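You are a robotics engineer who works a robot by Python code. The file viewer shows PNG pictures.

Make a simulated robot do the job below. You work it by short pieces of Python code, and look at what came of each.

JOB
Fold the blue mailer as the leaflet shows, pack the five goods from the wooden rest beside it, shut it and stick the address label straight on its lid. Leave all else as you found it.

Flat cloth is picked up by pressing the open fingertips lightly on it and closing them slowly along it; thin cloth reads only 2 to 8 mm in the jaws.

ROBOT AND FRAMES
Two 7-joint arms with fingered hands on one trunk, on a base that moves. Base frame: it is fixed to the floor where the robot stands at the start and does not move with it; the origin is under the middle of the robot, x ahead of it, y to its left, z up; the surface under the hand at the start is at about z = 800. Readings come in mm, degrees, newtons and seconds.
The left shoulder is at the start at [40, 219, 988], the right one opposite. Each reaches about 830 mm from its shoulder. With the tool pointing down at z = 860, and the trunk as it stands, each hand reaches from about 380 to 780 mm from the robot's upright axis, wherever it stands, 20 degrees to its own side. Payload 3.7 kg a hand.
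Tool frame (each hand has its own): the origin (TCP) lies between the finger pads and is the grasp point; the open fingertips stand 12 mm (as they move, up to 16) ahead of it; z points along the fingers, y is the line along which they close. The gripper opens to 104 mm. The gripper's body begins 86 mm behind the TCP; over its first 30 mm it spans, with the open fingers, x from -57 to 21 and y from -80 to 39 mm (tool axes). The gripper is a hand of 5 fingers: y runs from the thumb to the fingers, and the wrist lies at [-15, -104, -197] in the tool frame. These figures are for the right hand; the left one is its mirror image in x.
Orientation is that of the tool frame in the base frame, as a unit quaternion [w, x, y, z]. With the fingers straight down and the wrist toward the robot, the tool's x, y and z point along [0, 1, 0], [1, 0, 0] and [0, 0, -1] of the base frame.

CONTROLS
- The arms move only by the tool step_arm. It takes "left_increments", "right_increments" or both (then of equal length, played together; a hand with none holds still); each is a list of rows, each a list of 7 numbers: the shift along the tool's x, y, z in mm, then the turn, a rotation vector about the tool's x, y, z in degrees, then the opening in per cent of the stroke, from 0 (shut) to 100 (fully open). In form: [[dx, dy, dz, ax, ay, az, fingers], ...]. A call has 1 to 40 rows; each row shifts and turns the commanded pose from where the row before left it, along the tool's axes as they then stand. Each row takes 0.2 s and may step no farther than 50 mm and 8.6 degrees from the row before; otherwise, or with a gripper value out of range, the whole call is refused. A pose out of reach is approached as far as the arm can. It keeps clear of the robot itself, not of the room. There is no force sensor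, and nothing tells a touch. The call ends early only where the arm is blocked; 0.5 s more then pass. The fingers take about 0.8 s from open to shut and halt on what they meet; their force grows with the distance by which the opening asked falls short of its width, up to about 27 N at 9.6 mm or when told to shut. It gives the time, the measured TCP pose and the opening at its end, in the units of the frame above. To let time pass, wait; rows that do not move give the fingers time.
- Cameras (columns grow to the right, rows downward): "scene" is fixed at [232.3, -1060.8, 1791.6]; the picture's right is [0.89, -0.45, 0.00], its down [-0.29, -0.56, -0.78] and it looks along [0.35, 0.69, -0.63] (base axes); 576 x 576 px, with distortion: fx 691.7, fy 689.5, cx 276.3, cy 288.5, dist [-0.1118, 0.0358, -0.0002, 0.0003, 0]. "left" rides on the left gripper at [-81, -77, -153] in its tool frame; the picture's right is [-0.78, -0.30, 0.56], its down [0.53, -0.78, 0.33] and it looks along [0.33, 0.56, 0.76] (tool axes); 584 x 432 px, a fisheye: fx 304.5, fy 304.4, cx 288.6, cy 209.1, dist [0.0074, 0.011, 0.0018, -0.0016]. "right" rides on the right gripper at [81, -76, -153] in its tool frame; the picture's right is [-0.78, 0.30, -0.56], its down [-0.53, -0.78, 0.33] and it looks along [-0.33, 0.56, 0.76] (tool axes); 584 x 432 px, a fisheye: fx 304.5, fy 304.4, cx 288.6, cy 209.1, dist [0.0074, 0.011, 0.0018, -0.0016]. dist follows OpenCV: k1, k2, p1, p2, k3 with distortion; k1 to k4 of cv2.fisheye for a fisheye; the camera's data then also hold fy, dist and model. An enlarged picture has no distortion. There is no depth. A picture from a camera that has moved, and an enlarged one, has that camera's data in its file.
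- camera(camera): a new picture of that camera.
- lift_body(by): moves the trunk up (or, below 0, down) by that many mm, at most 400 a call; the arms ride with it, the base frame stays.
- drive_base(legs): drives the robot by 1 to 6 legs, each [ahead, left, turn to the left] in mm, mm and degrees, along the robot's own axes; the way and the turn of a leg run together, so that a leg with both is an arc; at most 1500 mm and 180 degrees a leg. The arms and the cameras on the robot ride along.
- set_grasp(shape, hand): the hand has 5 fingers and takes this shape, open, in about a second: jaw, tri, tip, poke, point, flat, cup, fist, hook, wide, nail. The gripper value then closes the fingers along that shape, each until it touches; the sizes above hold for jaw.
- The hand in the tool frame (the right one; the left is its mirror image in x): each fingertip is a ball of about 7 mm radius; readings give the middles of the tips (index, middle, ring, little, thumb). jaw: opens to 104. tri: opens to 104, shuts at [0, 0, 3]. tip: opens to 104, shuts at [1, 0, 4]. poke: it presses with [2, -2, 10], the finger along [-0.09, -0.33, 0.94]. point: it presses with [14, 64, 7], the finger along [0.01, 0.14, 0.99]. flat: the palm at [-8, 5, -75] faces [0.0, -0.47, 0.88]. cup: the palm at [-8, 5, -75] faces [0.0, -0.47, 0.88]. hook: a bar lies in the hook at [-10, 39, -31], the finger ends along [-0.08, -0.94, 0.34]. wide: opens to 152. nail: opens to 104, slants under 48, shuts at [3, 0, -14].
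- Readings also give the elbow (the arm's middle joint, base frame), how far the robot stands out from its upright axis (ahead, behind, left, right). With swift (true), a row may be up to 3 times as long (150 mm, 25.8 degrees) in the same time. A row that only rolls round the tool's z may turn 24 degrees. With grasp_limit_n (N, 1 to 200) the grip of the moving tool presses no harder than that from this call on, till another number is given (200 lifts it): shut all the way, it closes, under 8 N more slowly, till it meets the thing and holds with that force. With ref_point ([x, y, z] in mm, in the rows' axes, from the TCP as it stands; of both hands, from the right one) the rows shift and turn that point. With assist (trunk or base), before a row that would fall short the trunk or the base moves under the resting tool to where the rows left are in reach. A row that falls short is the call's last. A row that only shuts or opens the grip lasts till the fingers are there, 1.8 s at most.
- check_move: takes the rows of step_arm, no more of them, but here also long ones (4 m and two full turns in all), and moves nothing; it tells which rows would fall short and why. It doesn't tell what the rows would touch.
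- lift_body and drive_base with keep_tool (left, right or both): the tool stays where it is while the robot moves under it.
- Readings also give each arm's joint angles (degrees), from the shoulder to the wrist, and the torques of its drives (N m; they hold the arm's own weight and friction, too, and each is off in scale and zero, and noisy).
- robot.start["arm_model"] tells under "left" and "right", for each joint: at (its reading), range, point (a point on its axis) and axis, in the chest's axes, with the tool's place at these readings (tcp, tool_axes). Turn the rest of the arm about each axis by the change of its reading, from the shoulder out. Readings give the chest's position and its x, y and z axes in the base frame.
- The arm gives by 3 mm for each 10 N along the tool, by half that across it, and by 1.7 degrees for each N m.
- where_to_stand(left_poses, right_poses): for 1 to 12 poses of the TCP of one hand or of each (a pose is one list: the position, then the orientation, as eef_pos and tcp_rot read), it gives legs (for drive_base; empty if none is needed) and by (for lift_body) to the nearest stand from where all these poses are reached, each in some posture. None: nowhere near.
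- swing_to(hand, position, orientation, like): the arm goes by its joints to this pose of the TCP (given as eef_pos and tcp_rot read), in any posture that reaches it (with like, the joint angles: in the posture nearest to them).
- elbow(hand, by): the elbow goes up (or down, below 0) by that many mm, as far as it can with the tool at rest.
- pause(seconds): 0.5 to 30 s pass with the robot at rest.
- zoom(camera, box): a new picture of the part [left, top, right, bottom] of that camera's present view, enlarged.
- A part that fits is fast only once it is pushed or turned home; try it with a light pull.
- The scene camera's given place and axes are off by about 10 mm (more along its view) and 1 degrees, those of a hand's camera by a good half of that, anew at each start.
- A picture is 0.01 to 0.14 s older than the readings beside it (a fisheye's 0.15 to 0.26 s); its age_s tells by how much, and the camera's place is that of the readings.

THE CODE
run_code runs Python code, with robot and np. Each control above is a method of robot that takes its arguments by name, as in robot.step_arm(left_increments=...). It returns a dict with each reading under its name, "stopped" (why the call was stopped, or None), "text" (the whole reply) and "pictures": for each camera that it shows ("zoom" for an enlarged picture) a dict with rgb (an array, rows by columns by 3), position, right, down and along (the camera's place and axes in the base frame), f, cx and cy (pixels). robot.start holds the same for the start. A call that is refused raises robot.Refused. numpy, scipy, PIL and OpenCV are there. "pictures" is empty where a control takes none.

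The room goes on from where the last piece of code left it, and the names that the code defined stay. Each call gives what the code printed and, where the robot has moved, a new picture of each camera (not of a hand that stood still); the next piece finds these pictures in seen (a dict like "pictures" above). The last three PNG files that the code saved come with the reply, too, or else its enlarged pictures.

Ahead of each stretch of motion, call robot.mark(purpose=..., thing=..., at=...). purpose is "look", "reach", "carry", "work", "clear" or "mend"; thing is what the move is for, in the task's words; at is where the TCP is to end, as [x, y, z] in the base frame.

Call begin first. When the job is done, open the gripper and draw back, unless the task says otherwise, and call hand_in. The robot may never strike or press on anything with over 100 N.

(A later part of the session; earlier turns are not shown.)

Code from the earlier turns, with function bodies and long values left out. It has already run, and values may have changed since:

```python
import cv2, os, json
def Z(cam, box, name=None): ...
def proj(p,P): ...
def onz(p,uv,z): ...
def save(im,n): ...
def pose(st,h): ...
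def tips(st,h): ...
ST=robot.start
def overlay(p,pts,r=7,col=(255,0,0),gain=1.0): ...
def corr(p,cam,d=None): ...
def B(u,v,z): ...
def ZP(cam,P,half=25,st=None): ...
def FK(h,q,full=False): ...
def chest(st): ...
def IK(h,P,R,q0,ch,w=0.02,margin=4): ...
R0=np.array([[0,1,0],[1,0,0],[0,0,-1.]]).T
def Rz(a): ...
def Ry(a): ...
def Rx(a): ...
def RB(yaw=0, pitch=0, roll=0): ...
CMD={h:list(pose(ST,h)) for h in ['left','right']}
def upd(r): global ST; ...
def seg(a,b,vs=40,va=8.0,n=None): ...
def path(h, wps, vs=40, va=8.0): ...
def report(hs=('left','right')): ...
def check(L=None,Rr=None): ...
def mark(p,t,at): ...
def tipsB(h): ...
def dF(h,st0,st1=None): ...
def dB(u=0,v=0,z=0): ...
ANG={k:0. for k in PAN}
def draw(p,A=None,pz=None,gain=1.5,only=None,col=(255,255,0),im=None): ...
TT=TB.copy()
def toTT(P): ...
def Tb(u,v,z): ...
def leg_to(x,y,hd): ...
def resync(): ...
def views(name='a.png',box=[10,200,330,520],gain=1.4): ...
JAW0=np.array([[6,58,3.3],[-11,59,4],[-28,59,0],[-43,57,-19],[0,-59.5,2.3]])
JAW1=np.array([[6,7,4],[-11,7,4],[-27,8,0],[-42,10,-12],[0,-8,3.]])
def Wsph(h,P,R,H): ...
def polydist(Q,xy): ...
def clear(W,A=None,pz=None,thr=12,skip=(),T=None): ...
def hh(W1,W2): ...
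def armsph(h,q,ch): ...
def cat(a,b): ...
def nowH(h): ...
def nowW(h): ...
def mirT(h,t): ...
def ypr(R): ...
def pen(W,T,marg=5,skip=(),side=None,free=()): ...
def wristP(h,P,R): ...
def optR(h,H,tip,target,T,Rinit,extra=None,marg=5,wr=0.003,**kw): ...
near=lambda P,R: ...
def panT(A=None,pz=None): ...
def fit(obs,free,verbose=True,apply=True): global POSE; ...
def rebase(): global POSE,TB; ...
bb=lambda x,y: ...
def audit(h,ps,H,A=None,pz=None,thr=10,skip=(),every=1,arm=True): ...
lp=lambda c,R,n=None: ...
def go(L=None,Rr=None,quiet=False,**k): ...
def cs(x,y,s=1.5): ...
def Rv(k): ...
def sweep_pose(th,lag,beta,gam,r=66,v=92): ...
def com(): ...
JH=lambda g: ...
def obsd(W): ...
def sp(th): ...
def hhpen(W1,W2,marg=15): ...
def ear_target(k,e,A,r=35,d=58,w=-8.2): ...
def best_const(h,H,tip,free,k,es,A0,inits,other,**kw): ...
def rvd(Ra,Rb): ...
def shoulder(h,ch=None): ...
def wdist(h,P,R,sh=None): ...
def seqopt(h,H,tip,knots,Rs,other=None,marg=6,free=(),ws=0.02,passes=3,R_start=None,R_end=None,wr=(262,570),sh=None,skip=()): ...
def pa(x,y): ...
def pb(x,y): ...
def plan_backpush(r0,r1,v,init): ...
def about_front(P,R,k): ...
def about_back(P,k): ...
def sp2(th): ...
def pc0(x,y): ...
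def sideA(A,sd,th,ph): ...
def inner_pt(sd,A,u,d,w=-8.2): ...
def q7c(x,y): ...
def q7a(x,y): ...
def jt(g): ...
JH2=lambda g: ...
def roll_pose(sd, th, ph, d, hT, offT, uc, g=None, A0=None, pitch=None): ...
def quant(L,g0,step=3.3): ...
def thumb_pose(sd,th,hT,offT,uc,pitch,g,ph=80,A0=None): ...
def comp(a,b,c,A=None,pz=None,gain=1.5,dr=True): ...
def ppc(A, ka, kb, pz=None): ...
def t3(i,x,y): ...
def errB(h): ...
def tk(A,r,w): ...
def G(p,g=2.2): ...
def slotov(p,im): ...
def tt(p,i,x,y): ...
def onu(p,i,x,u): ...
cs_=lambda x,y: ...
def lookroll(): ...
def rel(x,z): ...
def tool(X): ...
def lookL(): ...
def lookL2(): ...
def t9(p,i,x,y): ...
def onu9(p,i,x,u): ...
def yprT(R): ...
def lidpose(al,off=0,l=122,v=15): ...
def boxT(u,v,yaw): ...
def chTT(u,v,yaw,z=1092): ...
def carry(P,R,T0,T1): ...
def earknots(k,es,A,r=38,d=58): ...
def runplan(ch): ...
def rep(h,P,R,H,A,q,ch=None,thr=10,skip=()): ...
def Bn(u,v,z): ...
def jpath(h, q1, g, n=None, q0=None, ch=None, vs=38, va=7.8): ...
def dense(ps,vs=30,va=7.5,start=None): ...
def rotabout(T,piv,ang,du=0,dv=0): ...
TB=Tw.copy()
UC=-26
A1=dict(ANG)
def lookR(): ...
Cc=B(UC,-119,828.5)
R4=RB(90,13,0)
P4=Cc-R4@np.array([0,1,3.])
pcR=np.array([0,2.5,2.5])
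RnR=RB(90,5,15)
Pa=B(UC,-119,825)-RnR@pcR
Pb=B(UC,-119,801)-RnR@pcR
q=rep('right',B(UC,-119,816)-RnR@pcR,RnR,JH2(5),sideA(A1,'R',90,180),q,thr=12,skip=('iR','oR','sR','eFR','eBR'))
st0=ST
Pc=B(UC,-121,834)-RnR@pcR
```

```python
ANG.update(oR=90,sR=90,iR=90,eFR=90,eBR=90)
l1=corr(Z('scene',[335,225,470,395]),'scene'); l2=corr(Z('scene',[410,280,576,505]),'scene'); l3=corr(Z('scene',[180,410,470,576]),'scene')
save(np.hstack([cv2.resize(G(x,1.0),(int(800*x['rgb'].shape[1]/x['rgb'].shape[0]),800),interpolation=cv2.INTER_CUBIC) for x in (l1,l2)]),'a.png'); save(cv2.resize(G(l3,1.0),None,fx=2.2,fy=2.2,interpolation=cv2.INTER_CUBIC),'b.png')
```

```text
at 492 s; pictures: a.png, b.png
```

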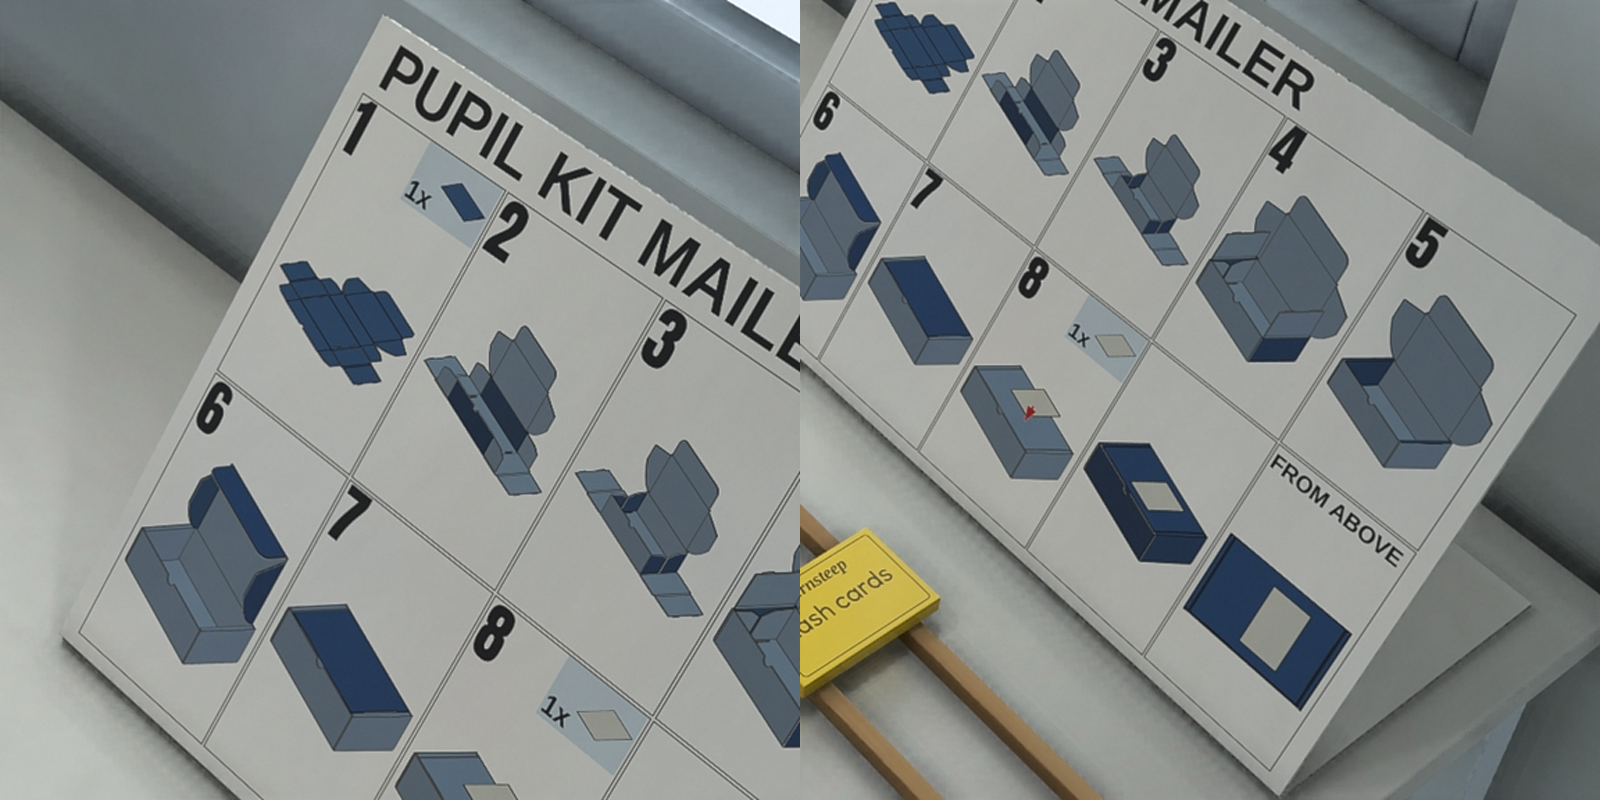

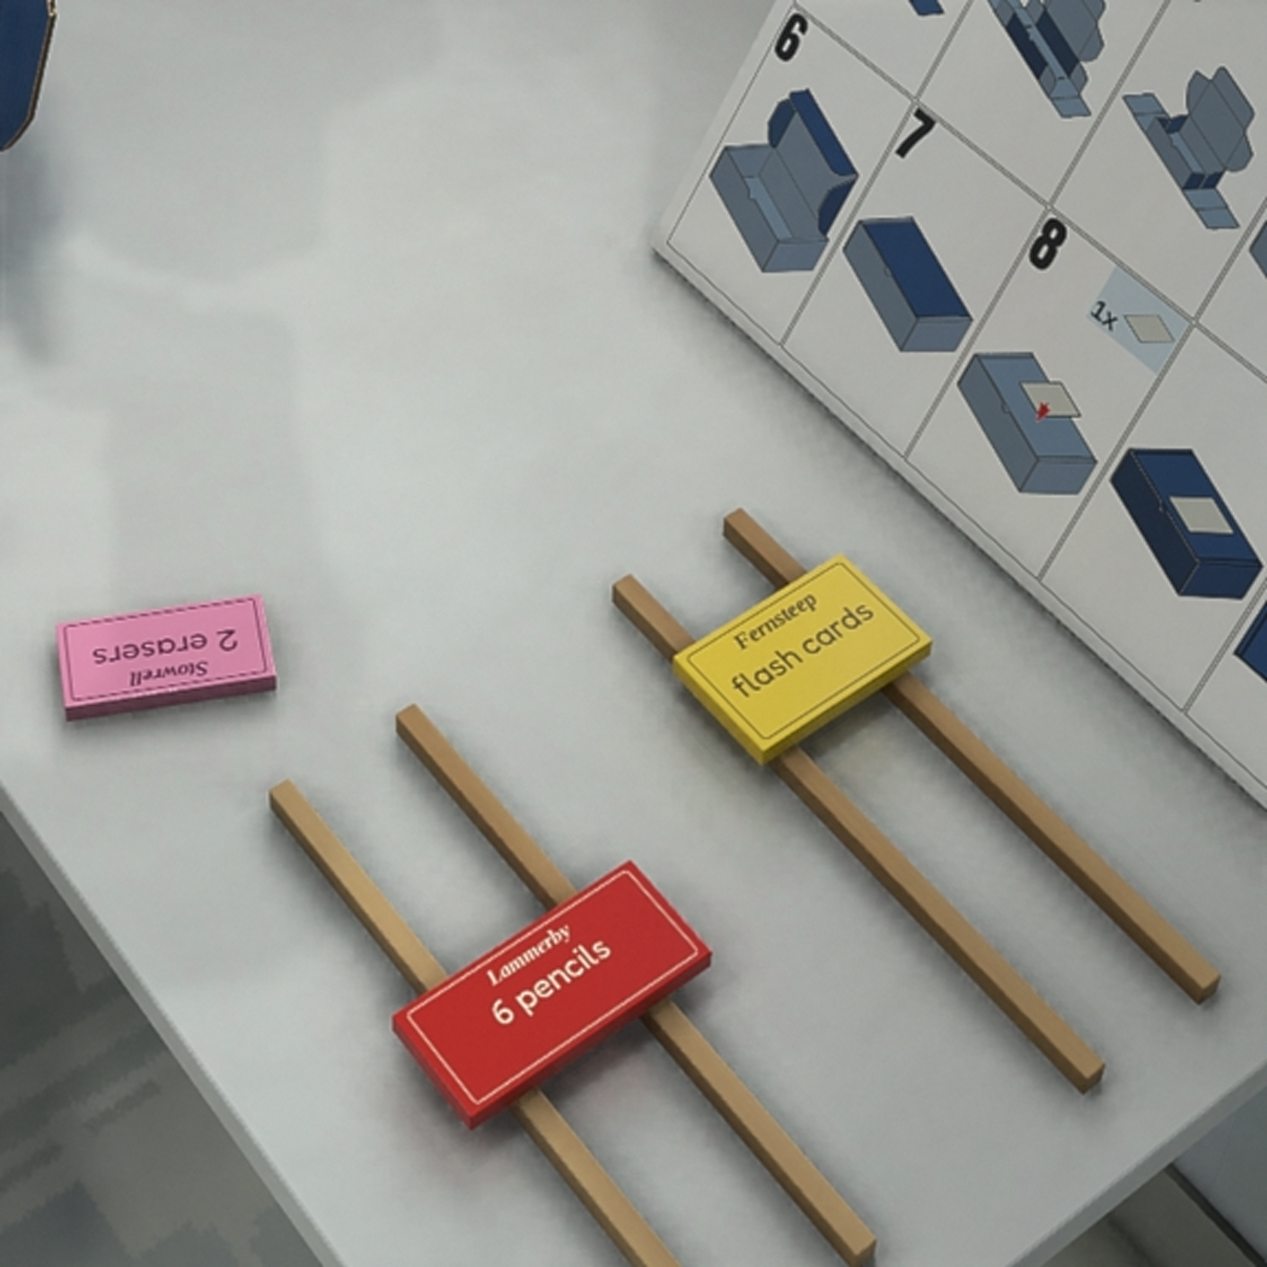

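```python
s=1/2.2; pk=lambda x,y:[(x+0.5)*s-0.5,(y+0.5)*s-0.5]
def rect(p,pts,z,f=lambda *x:x):
    Q=toTT(onz(p,[f(*x) for x in pts],z))[:,:2]; e=[Q[(i+1)%4]-Q[i] for i in range(4)]; L=[np.linalg.norm(x) for x in e]
    i=int(L[1]+L[3]>L[0]+L[2]); d=e[i]-e[i+2]; ang=(np.degrees(np.arctan2(d[1],d[0]))+90)%180-90
    return Q.mean(0).round(1),round(ang,1),np.round(L,1)
print('erasers',rect(l3,[(55,624),(262,595),(276,675),(66,708)],810.4,pk))
print('flash',rect(l3,[(674,657),(843,555),(932,640),(763,751)],822.8,pk))
print('pencils',rect(l3,[(393,1018),(630,860),(712,951),(472,1116)],822.2,pk))
for nm,pts in [('r1',[(270,789),(288,779)]),('r2',[(396,713),(415,703)]),('r2e',[(855,1252),(876,1241)]),('r3',[(613,583),(631,574)]),('r3e',[(1084,1079),(1103,1068)]),('r4',[(724,517),(740,508)]),('r4e',[(1201,990),(1220,979)])]:
    print(nm,toTT(onz(l3,[pk(*x) for x in pts],812.2))[:,:2].round(1).tolist())
print(JAW0,JAW1)
```

```text
erasers (array([-112.3, -315.3]), np.float64(-25.4), array([85.6, 40.6, 84.8, 42. ]))
flash (array([  91.6, -473.4]), np.float64(-0.4), array([89.6, 53. , 90. , 54.5]))
pencils (array([ -80.4, -531.2]), np.float64(0.2), array([110. ,  47.2, 109.6,  46.6]))
r1 [[-114.9, -396.3], [-106.7, -396.6]]
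r2 [[-54.7, -396.2], [-45.8, -396.8]]
r2e [[-55.1, -666.0], [-46.6, -667.3]]
r3 [[55.7, -396.5], [64.7, -397.2]]
r3e [[54.1, -666.9], [62.7, -667.9]]
r4 [[115.7, -396.8], [124.4, -397.0]]
r4e [[114.2, -667.3], [123.3, -668.3]]
[[  6.   58.    3.3]
 [-11.   59.    4. ]
 [-28.   59.    0. ]
 [-43.   57.  -19. ]
 [  0.  -59.5   2.3]] [[  6.   7.   4.]
 [-11.   7.   4.]
 [-27.   8.   0.]
 [-42.  10. -12.]
 [  0.  -8.   3.]]
at 492 s; pictures: none, as the robot has not moved
```

```python
P,R=CMD['right']; Ru=RB(90,5,0); Rr1=path('right',[(P+dB(0,-3,70),RB(90,5,7),35,3),(B(-45,-175,925),Ru,62,3)])
PL,RL=CMD['left']; dT=Tb(-42,20,800)-B(0,0,800); dT[2]=0; P1=PL+[0,0,5]
L1=[(PL,RL,0)]*3+path('left',[(P1,RL,0,1),(P1+dT*0.12,RL,0,1),(P1+dT*0.88,RL,0,4),(P1+dT,RL,0,1),(P1+dT,RL,0,1)])
audit('right',Rr1,JH2,thr=6)
T1=TB.copy(); T1[:3,3]+=dT; TBsave=TB.copy(); TB=T1; print(clear(Wsph('right',*Rr1[-1][:2],JH2(62)),thr=20),hh(Wsph('right',*Rr1[-1][:2],JH2(62)),Wsph('left',P1+dT,RL,JH2(0)))); TB=TBsave
check(L=L1,Rr=Rr1)
```

```text
0 ik 0 [113, 17, -134, 91, -7, 34, 112] [('sR', 'middle2', 6.0), ('iR', 'middle2', 6.0)]
1 ik 0 [117, 18, -135, 94, -8, 33, 114] []
2 ik 0 [121, 19, -135, 97, -8, 32, 115] []
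3 ik 0 [124, 21, -136, 102, -9, 29, 114] []
4 ik 0 [127, 24, -138, 106, -11, 27, 113] []
5 ik 0 [130, 27, -139, 110, -12, 25, 113] []
[] (53.3, 'index1', 'cam')
every row is in reach
left fingertips at the last pose, as now bent (base frame): [[413.0, 6.0, 835.0], [419.0, 23.0, 837.0], [421.0, 41.0, 842.0], [430.0, 52.0, 852.0], [404.0, 17.0, 837.0]]
right fingertips at the last pose, as now bent (base frame): [[354.0, -114.0, 924.0], [371.0, -116.0, 924.0], [387.0, -119.0, 928.0], [403.0, -120.0, 940.0], [353.0, -160.0, 921.0]]
at 492 s; pictures: scene
```

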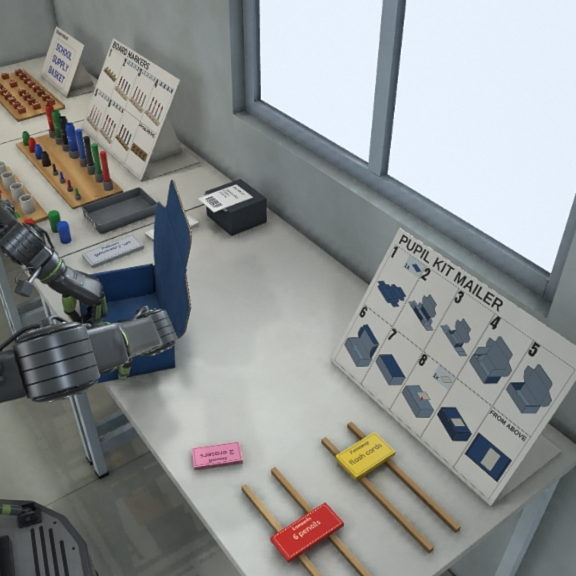

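```python
mark('carry','mailer: back from the table edge',L1[-1][0]); go(L=L1,Rr=Rr1)
P2=L1[-1][0]; P3=P2+[0,0,82]+dB(-8,12,0)
mark('clear','mailer front wall',P3)
go(L=path('left',[(P2,RL,32,1),(P2+[0,0,60],RL,32,2),(P3,RL,45,1)]))
TB=T1.copy(); POSE=[0.]*6; a,b,c=views(box=[30,170,350,490])
```

```text
left B [-14.2 -19.5 838.6] err [ 1.1 -1.8 -1.4] rot [ 0.1 -0.1  0. ] gap 0.6 q [58, 43, -62, 122, 47, -87, 52]
right B [ -43.8 -176.5  925.6] err [ 1.2 -1.5  0.6] rot [ 0.1 -0.   0.1] gap 65.6 q [131, 28, -139, 111, -12, 26, 112]
left B [-22.7  -5.9 920.8] err [ 0.6 -0.2 -1.2] rot [ 0.1 -0.1  0. ] gap 46.5 q [67, 44, -55, 124, 59, -96, 52]
at 497 s; pictures: scene, right, left, a.png
```

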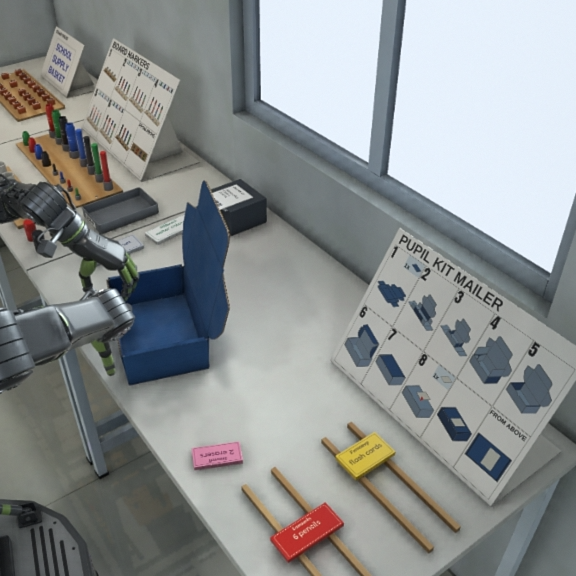

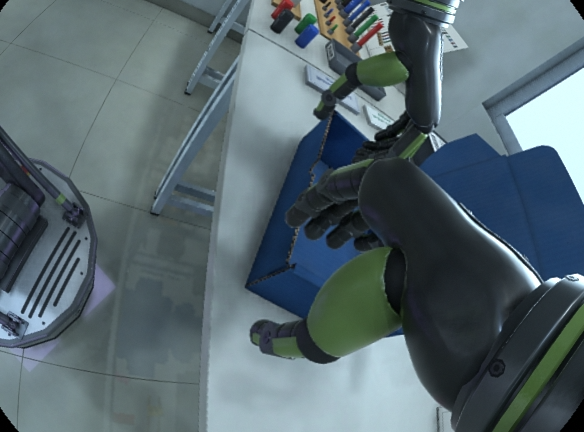

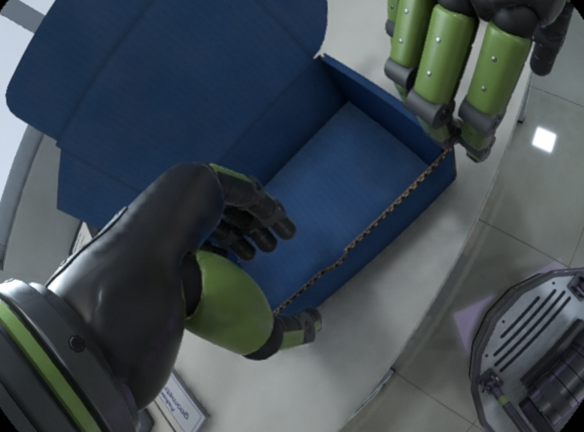

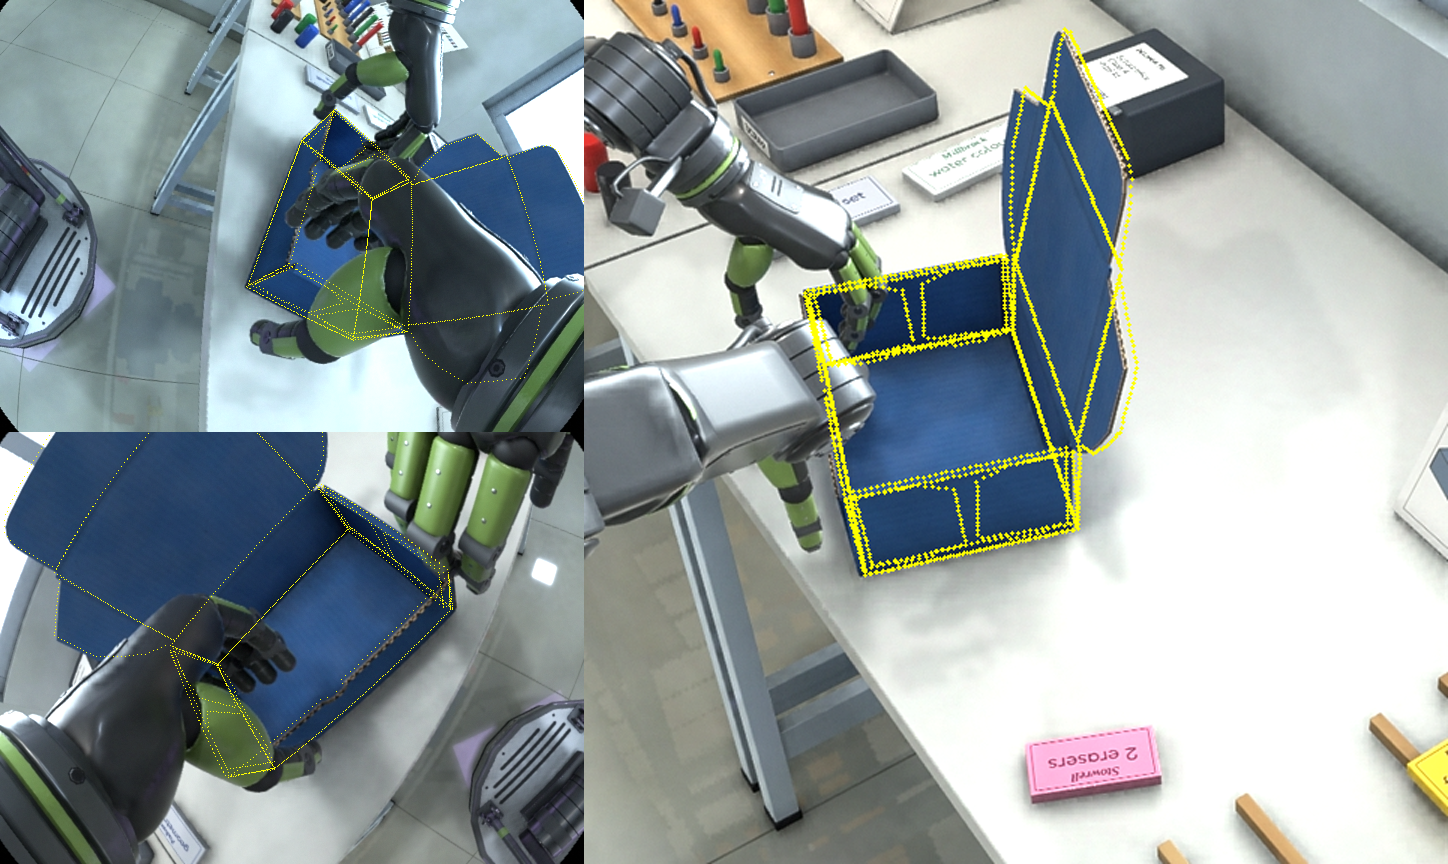

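```python
s1=ZP('scene',B(0,120,850),45); s2=ZP('scene',B(0,-120,850),45); s3=ZP('left',B(0,-110,850),100)
save(np.hstack([cv2.resize(draw(x,gain=1.9),(640,640)) for x in (s1,s2,s3)]),'b.png')
def RT(yaw=0,pitch=0,roll=0): return TT[:3,:3]@Rz(yaw)@Rx(roll)@Ry(-pitch)@R0
tg={'flash':(Tb(87,-473.4,826),RT(89.6,0,0)),'pencils':(Tb(-85,-531,826),RT(90,0,0)),'erasers':(Tb(-116,-313,815.5),RT(64.6,0,0)),'place':(B(0,-46,818),RB(90,0,0)),'hover':(B(0,-46,915),RB(90,0,0))}
for stn in [(-535,-170,22),(-528,-190,22),(-528,-190,30),(-528,-160,30)]:
    ch=chTT(*stn); sh=shoulder('right',ch); print(stn)
    for k,(P,R) in tg.items():
        q,e=IK('right',P,R,np.array([110,30,-130,100,0,20,100.]),ch); print('  ',k,round(wdist('right',P,R,sh)),round(e),np.round(q).astype(int).tolist())
```

```text
(-535, -170, 22)
   flash 566 0 [108, 64, -143, 52, -20, 72, 77]
   pencils 448 0 [95, 105, -106, 93, -54, 74, 92]
   erasers 286 9 [127, 98, -143, 130, -96, 44, 168]
   place 420 21 [115, 20, -143, 95, -48, 11, 168]
   hover 413 13 [129, 20, -143, 99, -40, 18, 168]
(-528, -190, 22)
   flash 552 0 [111, 65, -143, 58, -23, 68, 80]
   pencils 430 0 [94, 105, -106, 98, -55, 72, 95]
   erasers 276 19 [125, 94, -143, 130, -94, 40, 168]
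   place 426 22 [115, 16, -143, 94, -45, 10, 168]
   hover 419 13 [129, 16, -143, 98, -37, 17, 168]
(-528, -190, 30)
   flash 536 0 [121, 82, -143, 65, -37, 70, 86]
   pencils 422 0 [80, 117, -98, 100, -49, 69, 89]
   erasers 255 6 [138, 123, -143, 138, -105, 64, 168]
   place 395 36 [115, 29, -143, 98, -50, 13, 168]
   hover 388 31 [129, 29, -143, 101, -43, 22, 168]
(-528, -160, 30)
   flash 549 0 [121, 82, -143, 60, -36, 74, 82]
   pencils 442 0 [79, 118, -98, 95, -47, 72, 84]
   erasers 263 0 [98, 112, -115, 137, -98, 43, 168]
   place 378 37 [115, 36, -143, 102, -54, 14, 168]
   hover 370 33 [130, 36, -143, 105, -47, 24, 168]
at 497 s; pictures: b.png
```

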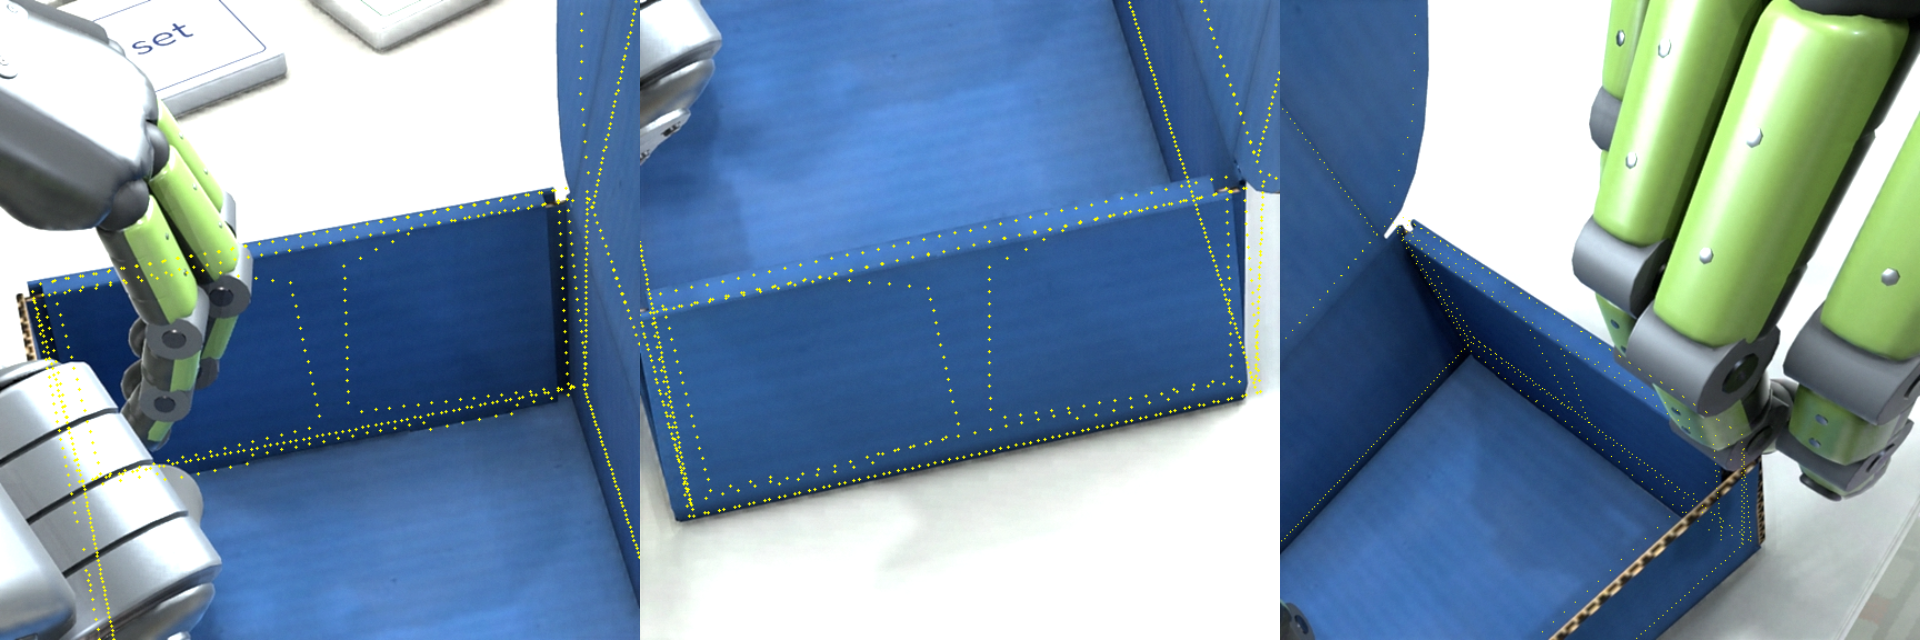

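```python
obs=[(s1,tt(s1,0,29,283),'oL',(-80.5,202.5,-1)),(s1,tt(s1,0,553,189),'oL',(80.5,202.5,-1)),(s1,tt(s1,0,555,399),'floor',(73.6,115.3,2)),(s1,tt(s1,0,569,195),'back',(158,115,0)),
(s2,tt(s2,1,677,520),'floor',(-80.5,-124.3,-1)),(s2,tt(s2,1,1246,399),'floor',(80.5,-124.3,-1)),(s2,tt(s2,1,1228,196),'oR',(80.5,-202.5,-1)),(s3,tt(s3,2,1412,222),'oR',(80.5,-202.5,-1)),(s3,tt(s3,2,1763,543),'floor',(-80.5,-124.3,0)),(s3,tt(s3,2,1470,353),'floor',(78.5,-115.3,1)),
(c,cs_(1016,88),'fL',(282.5,182,0)),(c,cs_(1127,368),'fR',(282.5,-182,0)),(s1,tt(s1,0,20,295),'front',(-158,120.5,0))]
A_,pz_=fit(obs,['u','v','yaw','back','lid','front'],apply=True); rebase(); print(toTT(B(0,0,800)),yprT(RB()))
def follow(h,ps,q,ch):
    mx=0; qs=[]
    for P,R,g in ps: q,e=IK(h,P,R,q,ch); mx=max(mx,e); qs.append(q)
    return np.array(qs),mx
up=np.array([0,0,95.])
for stn in [(-535,-170,22),(-528,-190,20),(-528,-220,12)]:
    ch=chTT(*stn); ch0=chest(ST); M=ch[1]@ch0[1].T; cur=(ch[0]+M@(CMD['right'][0]-ch0[0]),M@CMD['right'][1],60); q=np.array(ST['right_joint angles']); print(stn,round(wdist('right',*tg['flash'],shoulder('right',ch))))
    for k in ('flash','pencils','erasers'):
        P,R=tg[k]; wp=[(P+up*.6,R,60),(P,R,60),(P+up*.6,R,60),(B(0,-46,915),RB(90,0,0),60),(B(0,-46,820),RB(90,0,0),60),(B(0,-46,915),RB(90,0,0),60)]
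        ps,idx=dense(wp,start=cur,vs=30); qs,mx=follow('right',ps,q,ch); q=qs[-1]; cur=wp[-1]; i=idx.index(1.0); j=idx.index(4.0)
        print('  ',k,round(mx),np.round(qs[i]).astype(int).tolist(),np.round(qs[j]).astype(int).tolist(),'max step',np.abs(np.diff(qs,axis=0)).max().round())
```

```text
{'u': -4.1, 'v': 0.2, 'yaw': 0.0, 'back': 86.1, 'lid': -10.4, 'front': 87.5} res [0.8 0.6 0.8 3.2 1.1 0.3 0.9 1.3 1.1 1.6 0.3 0.8 0.3]
[-45.8  21.5 800. ] [-19, 0, 0]
(-535, -170, 22) 566
   flash 22 [107, 65, -139, 52, -23, 72, 78] [115, 19, -143, 96, -47, 11, 168] max step 9.0
   pencils 22 [141, 113, -132, 93, -71, 90, 100] [115, 19, -143, 96, -47, 11, 168] max step 8.0
   erasers 72 [-26, 129, -17, 132, -67, -4, 160] [-62, 143, 39, 108, -58, 8, 168] max step 151.0
(-528, -190, 20) 557
   flash 19 [107, 62, -139, 56, -23, 69, 81] [115, 12, -143, 93, -43, 10, 168] max step 8.0
   pencils 19 [140, 110, -137, 97, -69, 85, 103] [115, 12, -143, 93, -43, 10, 168] max step 9.0
   erasers 97 [-35, 139, -10, 133, -63, -13, 162] [-62, 143, 41, 110, -59, 7, 168] max step 151.0
(-528, -220, 12) 570
   flash 2 [102, 45, -138, 50, -16, 68, 81] [115, -5, -143, 84, -35, 9, 168] max step 9.0
   pencils 2 [127, 85, -143, 97, -51, 64, 98] [115, -5, -143, 84, -35, 9, 168] max step 6.0
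   erasers 26 [118, 60, -143, 121, -78, 21, 168] [115, -5, -143, 84, -35, 9, 168] max step 9.0
at 497 s; pictures: none, as the robot has not moved
```

```python
stn=(-530,-180,20); ch=chTT(*stn); ch0=chest(ST)
qh,e=IK('right',tg['flash'][0]+up*.6,tg['flash'][1],np.array([75,50,-75,60,120,-80,-85.]),ch); print(qh.round(),e,wdist('right',*tg['flash'],shoulder('right',ch)))
q=qh; cur=(tg['flash'][0]+up*.6,tg['flash'][1],60)
for k in ('flash','pencils','erasers'):
    P,R=tg[k]; wp=[(P+up*.6,R,60),(P,R,60),(P+up*.6,R,60),(B(0,-46,915),RB(90,0,0),60),(B(0,-46,820),RB(90,0,0),60),(B(0,-46,915),RB(90,0,0),60)]
    ps,idx=dense(wp,start=cur,vs=30); qs,mx=follow('right',ps,q,ch); q=qs[-1]; cur=wp[-1]; i=idx.index(1.0); j=idx.index(4.0)
    print('  ',k,round(mx),np.round(qs[i]).astype(int).tolist(),np.round(qs[j]).astype(int).tolist(),'max step',np.abs(np.diff(qs,axis=0)).max().round())
q0=np.array(ST['right_joint angles'])
for t in np.linspace(0,1,11):
    qq=q0+(qh-q0)*t; p,r=FK('right',qq); P=ch[1]@p+ch[0]; R=ch[1]@r
    print(toTT(P).round(),yprT(R),clear(cat(Wsph('right',P,R,JH2(62)),armsph('right',qq,ch)),thr=25))
```

```text
[ 79.  68. -74.  56. 120. -87. -82.] 0.0010788044815419984 562.1363726250795
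   flash 0 [72, 66, -75, 54, 122, -82, -88] [78, 31, -88, 99, 67, -52, 21] max step 9.0
   pencils 0 [76, 101, -91, 95, 130, -69, -89] [79, 31, -89, 99, 67, -52, 22] max step 7.0
   erasers 0 [74, 89, -93, 132, 77, -40, 0] [79, 31, -90, 99, 67, -51, 22] max step 6.0
[-139.  -72.  928.] [107, 5, 0] []
[-73. -18. 974.] [99, 20, -13] []
[  14.   -7. 1016.] [84, 31, -22] [('lid', 'thumbT', 22.0)]
[ 104.  -42. 1039.] [67, 36, -28] [('lid', 'thumb0', 21.7), ('tuck', 'thumb0', -17.6)]
[ 178. -112. 1033.] [53, 34, -32] []
[ 221. -199. 1004.] [47, 23, -34] [('leaflet', 'thumbT', 6.8)]
[ 228. -284.  961.] [50, 8, -33] [('leaflet', 'palm', -16.3)]
[ 207. -356.  919.] [57, -6, -26] [('leaflet', 'palm', -16.3)]
[ 169. -410.  888.] [66, -13, -15] [('leaflet', 'palm', -15.3)]
[ 126. -447.  876.] [77, -11, -4] [('leaflet', 'palm', 12.5)]
[  87. -473.  883.] [90, 0, 0] []
at 497 s; pictures: none, as the robot has not moved
```

```python
def jseq(h,qa,qb,ch,g,vs=38,va=7.8):
    def F(q): p,r=FK(h,q); return ch[1]@p+ch[0],ch[1]@r
    for n in range(2,60):
        ps=[F(qa+(qb-qa)*t) for t in np.linspace(0,1,n+1)]
        if np.abs(qb-qa).max()/n<9 and all(np.linalg.norm(ps[i+1][0]-ps[i][0])<vs and np.linalg.norm(rvd(ps[i+1][1],ps[i][1]))<va for i in range(n)): break
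    return [(p,r,g) for p,r in ps[1:]]
res=[]
for uu,vv,yw in [(-120,-130,75),(-110,-180,75),(-120,-130,85),(-100,-220,80),(-130,-100,65),(-110,-180,65)]:
  for seed in ([100,35,-108,110,45,-30,50],[85,40,-95,110,60,-45,25],[112,30,-120,110,30,-15,70]):
    qm,e=IK('right',Tb(uu,vv,925),RT(yw,0,0),np.array(seed,float),ch)
    if e>1 or qm[5]>-12: continue
    ps=jseq('right',q0,qm,ch,60); X=np.array([toTT(p) for p,r,g in ps]); tilt=max(np.degrees(np.arccos(-r[2,2])) for p,r,g in ps)
    print(uu,vv,yw,qm.round().astype(int).tolist(),len(ps),'len',np.linalg.norm(np.diff(np.r_[[[-139,-72,928]],X],axis=0),axis=1).sum().round(),'z',X[:,2].min().round(),X[:,2].max().round(),'tilt',round(tilt))
```

```text
code271:12: RuntimeWarning: invalid value encountered in arccos
  ps=jseq('right',q0,qm,ch,60); X=np.array([toTT(p) for p,r,g in ps]); tilt=max(np.degrees(np.arccos(-r[2,2])) for p,r,g in ps)
-120 -130 75 [109, 51, -106, 125, 86, -48, 22] 14 len 269.0 z 925.0 988.0 tilt 29
-120 -130 75 [95, 53, -89, 125, 83, -57, 21] 15 len 304.0 z 925.0 995.0 tilt 32
-120 -130 75 [120, 48, -119, 125, 89, -39, 22] 12 len 241.0 z 925.0 982.0 tilt 27
-110 -180 75 [108, 62, -104, 127, 91, -50, 11] 15 len 316.0 z 925.0 994.0 tilt 31
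-110 -180 75 [94, 63, -88, 127, 88, -57, 11] 16 len 344.0 z 925.0 1000.0 tilt 34
-110 -180 75 [119, 60, -117, 127, 94, -44, 11] 14 len 295.0 z 925.0 990.0 tilt 29
-120 -130 85 [103, 52, -100, 121, 95, -50, 4] 15 len 296.0 z 925.0 991.0 tilt 31
-120 -130 85 [92, 52, -86, 121, 91, -57, 5] 16 len 321.0 z 925.0 996.0 tilt 33
-120 -130 85 [111, 51, -109, 121, 98, -44, 3] 14 len 279.0 z 925.0 988.0 tilt 29
-100 -220 80 [104, 69, -100, 125, 100, -53, -7] 17 len 375.0 z 925.0 1001.0 tilt 33
-100 -220 80 [91, 70, -85, 125, 97, -58, -6] 18 len 394.0 z 925.0 1004.0 tilt 35
-100 -220 80 [114, 68, -111, 125, 102, -49, -7] 16 len 361.0 z 925.0 997.0 tilt 32
-130 -100 65 [112, 43, -109, 126, 75, -49, 46] 12 len 233.0 z 925.0 982.0 tilt 27
-130 -100 65 [96, 45, -90, 126, 72, -62, 42] 14 len 278.0 z 925.0 990.0 tilt 31
-130 -100 65 [129, 36, -129, 126, 77, -34, 52] 10 len 181.0 z 925.0 972.0 tilt 22
-110 -180 65 [112, 61, -108, 130, 82, -50, 29] 14 len 296.0 z 925.0 992.0 tilt 30
-110 -180 65 [95, 62, -89, 130, 79, -59, 27] 16 len 332.0 z 925.0 1000.0 tilt 33
-110 -180 65 [128, 57, -127, 130, 84, -41, 31] 12 len 261.0 z 925.0 984.0 tilt 26
at 497 s; pictures: none, as the robot has not moved
```

```python
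def baseTT(u,v,hd): p=Tb(u,v,0); return float(p[0]),float(p[1]),hd+9.25
leg=leg_to(*baseTT(-532,-180,20)); print(leg)
ch0=chest(ST); x0=toTT(np.array([*ST['robot x, y, heading'][:2],0]))
for t in (0.25,0.5,0.75,1):
    c_=chTT(x0[0]+(-532-x0[0])*t,x0[1]+(-180-x0[1])*t,-15.15+35.15*t,ch0[0][2]); M=c_[1]@ch0[1].T
    for h in ('left','right'):
        P,R=c_[0]+M@(CMD[h][0]-ch0[0]),M@CMD[h][1]; print(t,h,toTT(P).round(),clear(Wsph(h,P,R,nowH(h)),thr=25))
```

```text
[38.17108881740535, -234.20336583414118, 35.15]
0.25 left [-120.   80.  923.] []
0.25 right [-169.  -83.  926.] []
0.5 left [-127.   90.  923.] []
0.5 right [-151.  -79.  926.] []
0.75 left [-144.   97.  923.] []
0.75 right [-142.  -74.  926.] []
1 left [-170.   98.  923.] []
1 right [-142.  -70.  926.] []
at 497 s; pictures: none, as the robot has not moved
```

```python
mark('reach','flash cards',Tb(-142,-70,926))
r=upd(robot.drive_base(legs=[leg])); print(r['stopped'],r['robot x, y, heading'],toTT(np.array([*r['robot x, y, heading'][:2],0]))); resync(); report()
ch=chest(ST); q0=np.array(ST['right_joint angles']); print(ch[0])
WLp=cat(nowW('left'),armsph('left',np.array(ST['left_joint angles']),ch))
qm,e=IK('right',Tb(-125,-120,930),RT(68,0,0),np.array([122,40,-122,126,78,-38,42.]),ch); print(qm.round(),e)
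F1=jseq('right',q0,qm,ch,62)
Hf=(tg['flash'][0]+[0,0,45],tg['flash'][1],68)
F2=seg(F1[-1],Hf,vs=42)
for p,r_,g in F1: print(toTT(p).round(),yprT(r_),hh(Wsph('right',p,r_,JH2(62)),WLp)[0],clear(Wsph('right',p,r_,JH2(62)),thr=25))
audit('right',F1+F2,JH2,thr=20,every=3); check(Rr=F1+F2)
```

```text
None [39.8, -284.8, 29.1] [-532.  -185.1    0. ]
left B [-136.6   28.5  921.7] err [0. 0. 0.] rot [0. 0. 0.] gap 46.8 q [67, 44, -55, 124, 59, -96, 52]
right B [ -55.9 -123.7  927.4] err [0. 0. 0.] rot [0. 0. 0.] gap 65.6 q [131, 28, -139, 111, -12, 26, 112]
[  41.2 -284.7 1092.5]
[ 124.   43. -122.  126.   82.  -39.   40.] 0.0020050348739011526
[-140.  -57.  943.] [103, 12, -1] 83.0 []
[-135.  -40.  958.] [99, 17, -2] 69.2 []
[-127.  -29.  969.] [94, 21, -3] 60.1 []
[-117.  -24.  978.] [89, 24, -3] 54.4 []
[-106.  -25.  981.] [84, 25, -3] 58.3 []
[-98. -32. 980.] [79, 24, -3] 69.4 []
[-92. -43. 974.] [74, 21, -2] 82.9 []
[-91. -58. 965.] [71, 18, -2] 98.0 []
[-96. -76. 953.] [69, 13, -2] 113.1 []
[-108.  -97.  941.] [68, 7, -1] 117.5 []
[-125. -120.  930.] [68, 0, 0] 124.8 []
0 ik 0 [129, 31, -136, 112, -11, 20, 112] []
3 ik 0 [128, 34, -132, 116, -7, 2, 114] []
6 ik 0 [136, 29, -141, 120, 1, -10, 120] []
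9 ik 0 [140, 30, -143, 125, 68, -16, 61] []
12 ik 0 [135, 51, -141, 122, 104, -29, 5] [('fR', 'littleT', 14.6)]
15 ik 0 [128, 68, -136, 107, 122, -45, -38] []
18 ik 0 [118, 70, -131, 82, 137, -62, -72] []
20 ik 0 [108, 64, -127, 56, 147, -76, -92] []
every row is in reach
right fingertips at the last pose, as now bent (base frame): [[684.0, -433.0, 866.0], [700.0, -430.0, 866.0], [717.0, -427.0, 870.0], [731.0, -423.0, 883.0], [701.0, -510.0, 867.0]]
at 500 s; pictures: scene, right, left
```

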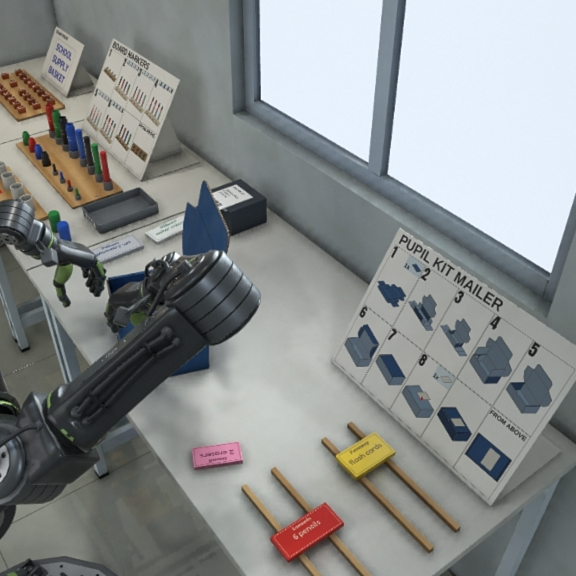

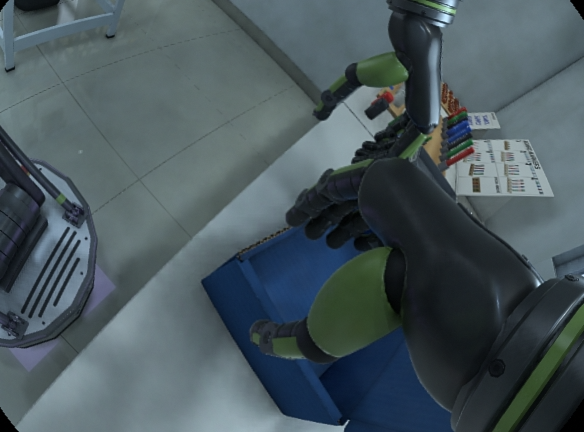

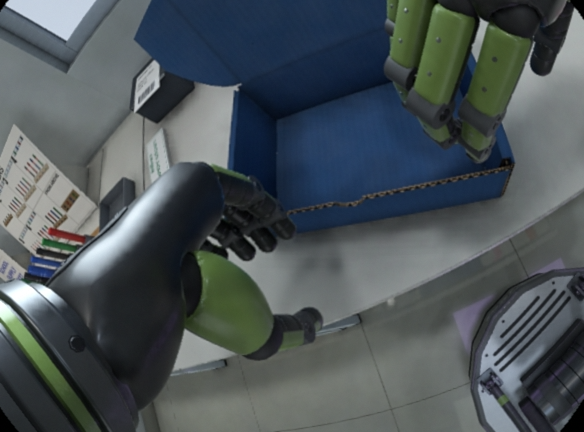

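```python
via=(Tb(-75,-270,912),RT(76,0,0),64)
F2=seg(F1[-1],via,vs=42)+seg(via,Hf,vs=42)
F2=quant(F2,62)
mark('reach','flash cards',Hf[0]); go(Rr=F1)
assert ST['right_joint angles'][5]<0
audit('right',F2,JH2,thr=25,every=2); go(Rr=F2)
def goodsview(Pc,Q=None,h='right',half=(22,70)):
    s=ZP('scene',Pc,half[0]); r_=ZP(h,Pc,half[1]); ims=[]
    for p in (s,r_):
        im=overlay(p,tips(ST,h),gain=1.25 if p is s else 1.7)
        if Q is not None:
            for x in Q: uv=proj(p,x); cv2.circle(im,(int(round(uv[0])),int(round(uv[1]))),3,(0,255,0),1)
        ims.append(cv2.resize(im,(900,900),interpolation=cv2.INTER_CUBIC))
    save(np.hstack(ims),'b.png'); return s,r_
def corners(cu,cv,ang,L,W,z): return [Tb(*(np.array([cu,cv])+Rz(ang)[:2,:2]@[a*L/2,b*W/2]),z) for a,b in [(-1,1),(1,1),(1,-1),(-1,-1)]]
g1,g2=goodsview(Tb(91.6,-473.4,822),corners(91.6,-473.4,-.4,89.8,53.8,822.8),half=(45,90))
```

```text
right B [ -30.  -158.4  929.2] err [-0.1  1.  -0.8] rot [ 0.4 -0.2 -0.1] gap 65.6 q [144, 27, -147, 126, 87, -14, 46]
0 ik 0 [139, 42, -143, 127, 94, -24, 26] []
2 ik 0 [138, 61, -143, 124, 107, -34, -6] []
4 ik 0 [136, 72, -141, 115, 117, -45, -32] []
6 ik 0 [130, 74, -139, 100, 128, -54, -54] []
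8 ik 0 [122, 71, -135, 81, 139, -63, -74] []
10 ik 0 [109, 63, -131, 55, 149, -75, -94] []
right B [ 284.6 -428.8  867.6] err [ 0.9 -2.  -3.4] rot [ 0.  -0.1 -0.4] gap 69.6 q [101, 66, -114, 56, 140, -77, -90]
at 506 s; pictures: scene, right, b.png
```

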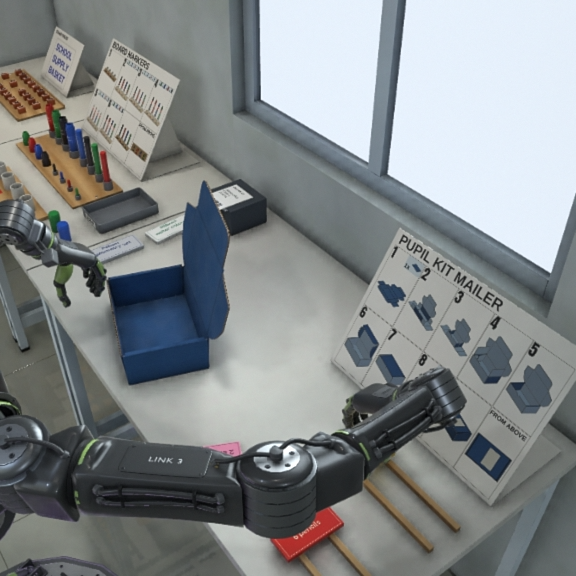

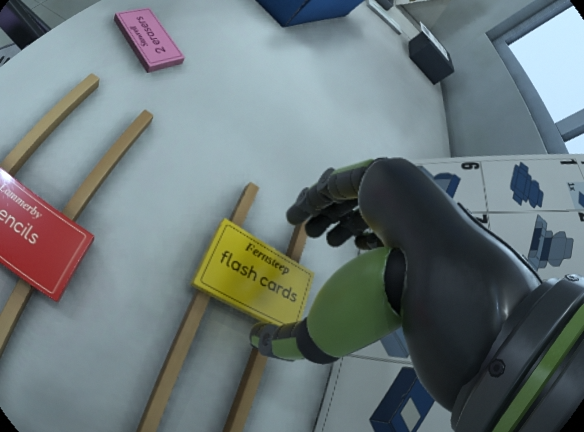

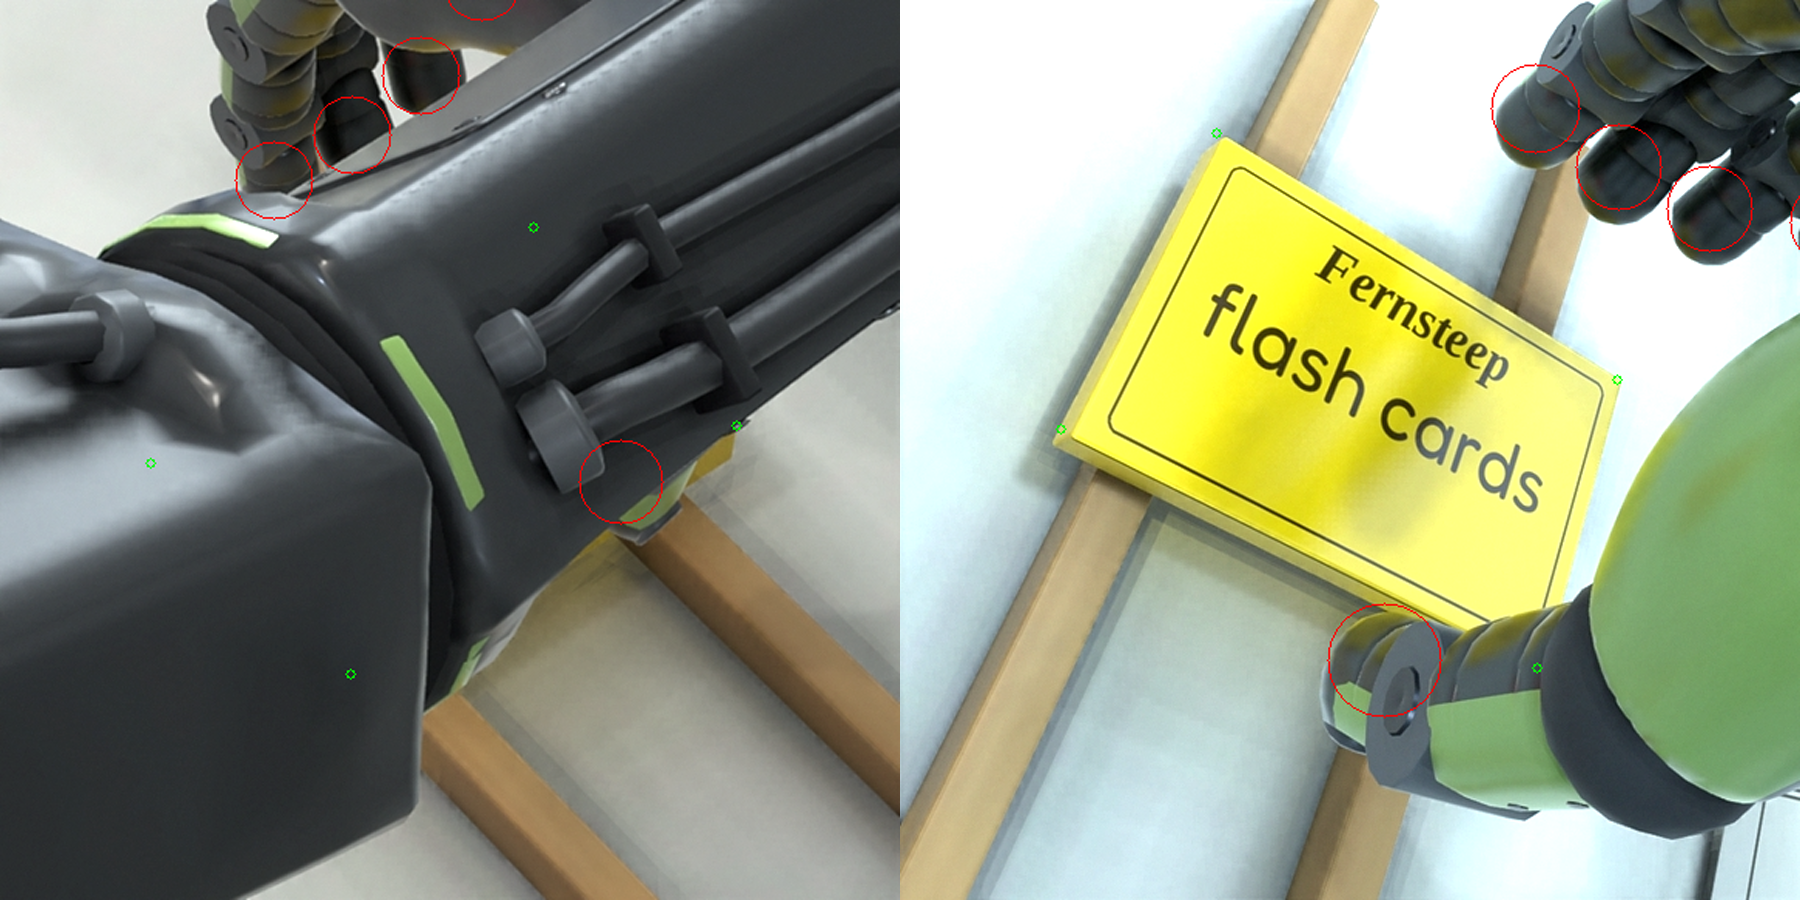

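```python
print(toTT(tips(ST,'right')),toTT(onz(g2,[t9(g2,1,*x) for x in [(1222,137),(1618,378),(1071,435)]],822.8)),ST['right_elbow'])
def grab(h,cu,cv,ztip,g,limit=15,n=3):
    P,R=CMD[h]; p,r=pose(ST,h); t=tips(ST,h); dz=ztip-t[[0,1,4],2].mean()
    d=Tb(cu,cv,0)-p; Pn=P+[d[0],d[1],dz]
    k={('L' if h=='left' else 'Rr'):path(h,[(Pn+[0,0,12],R,g,n-1),(Pn,R,g,1),(Pn,R,g,1)])}
    go(**k,quiet=True); print('tips',toTT(tips(ST,h)).tolist())
    return Pn,R
mark('reach','flash cards',tg['flash'][0]); Pg_,Rg_=grab('right',87.5,-473.8,818.5,68)
```

```text
[[  81.5 -434.5  863.6]
 [  99.1 -435.   863.6]
 [ 115.6 -434.3  867.7]
 [ 130.5 -432.   880.5]
 [  86.9 -517.9  864. ]] [[  48.2 -446.3  822.8]
 [ 137.  -446.3  822.8]
 [  48.2 -500.2  822.8]] [442.4, -635.2, 1110.8]
tips [[81.44729781444926, -432.39415598335404, 818.7000000000002], [97.75077153464073, -432.17795086078405, 818.8000000000002], [114.74292656606602, -432.96957412219484, 822.9000000000002], [128.45445747115104, -432.02410056947184, 835.3000000000002], [85.28643093214426, -517.6428571869772, 819.6000000000001]]
at 507 s; pictures: scene, right
```

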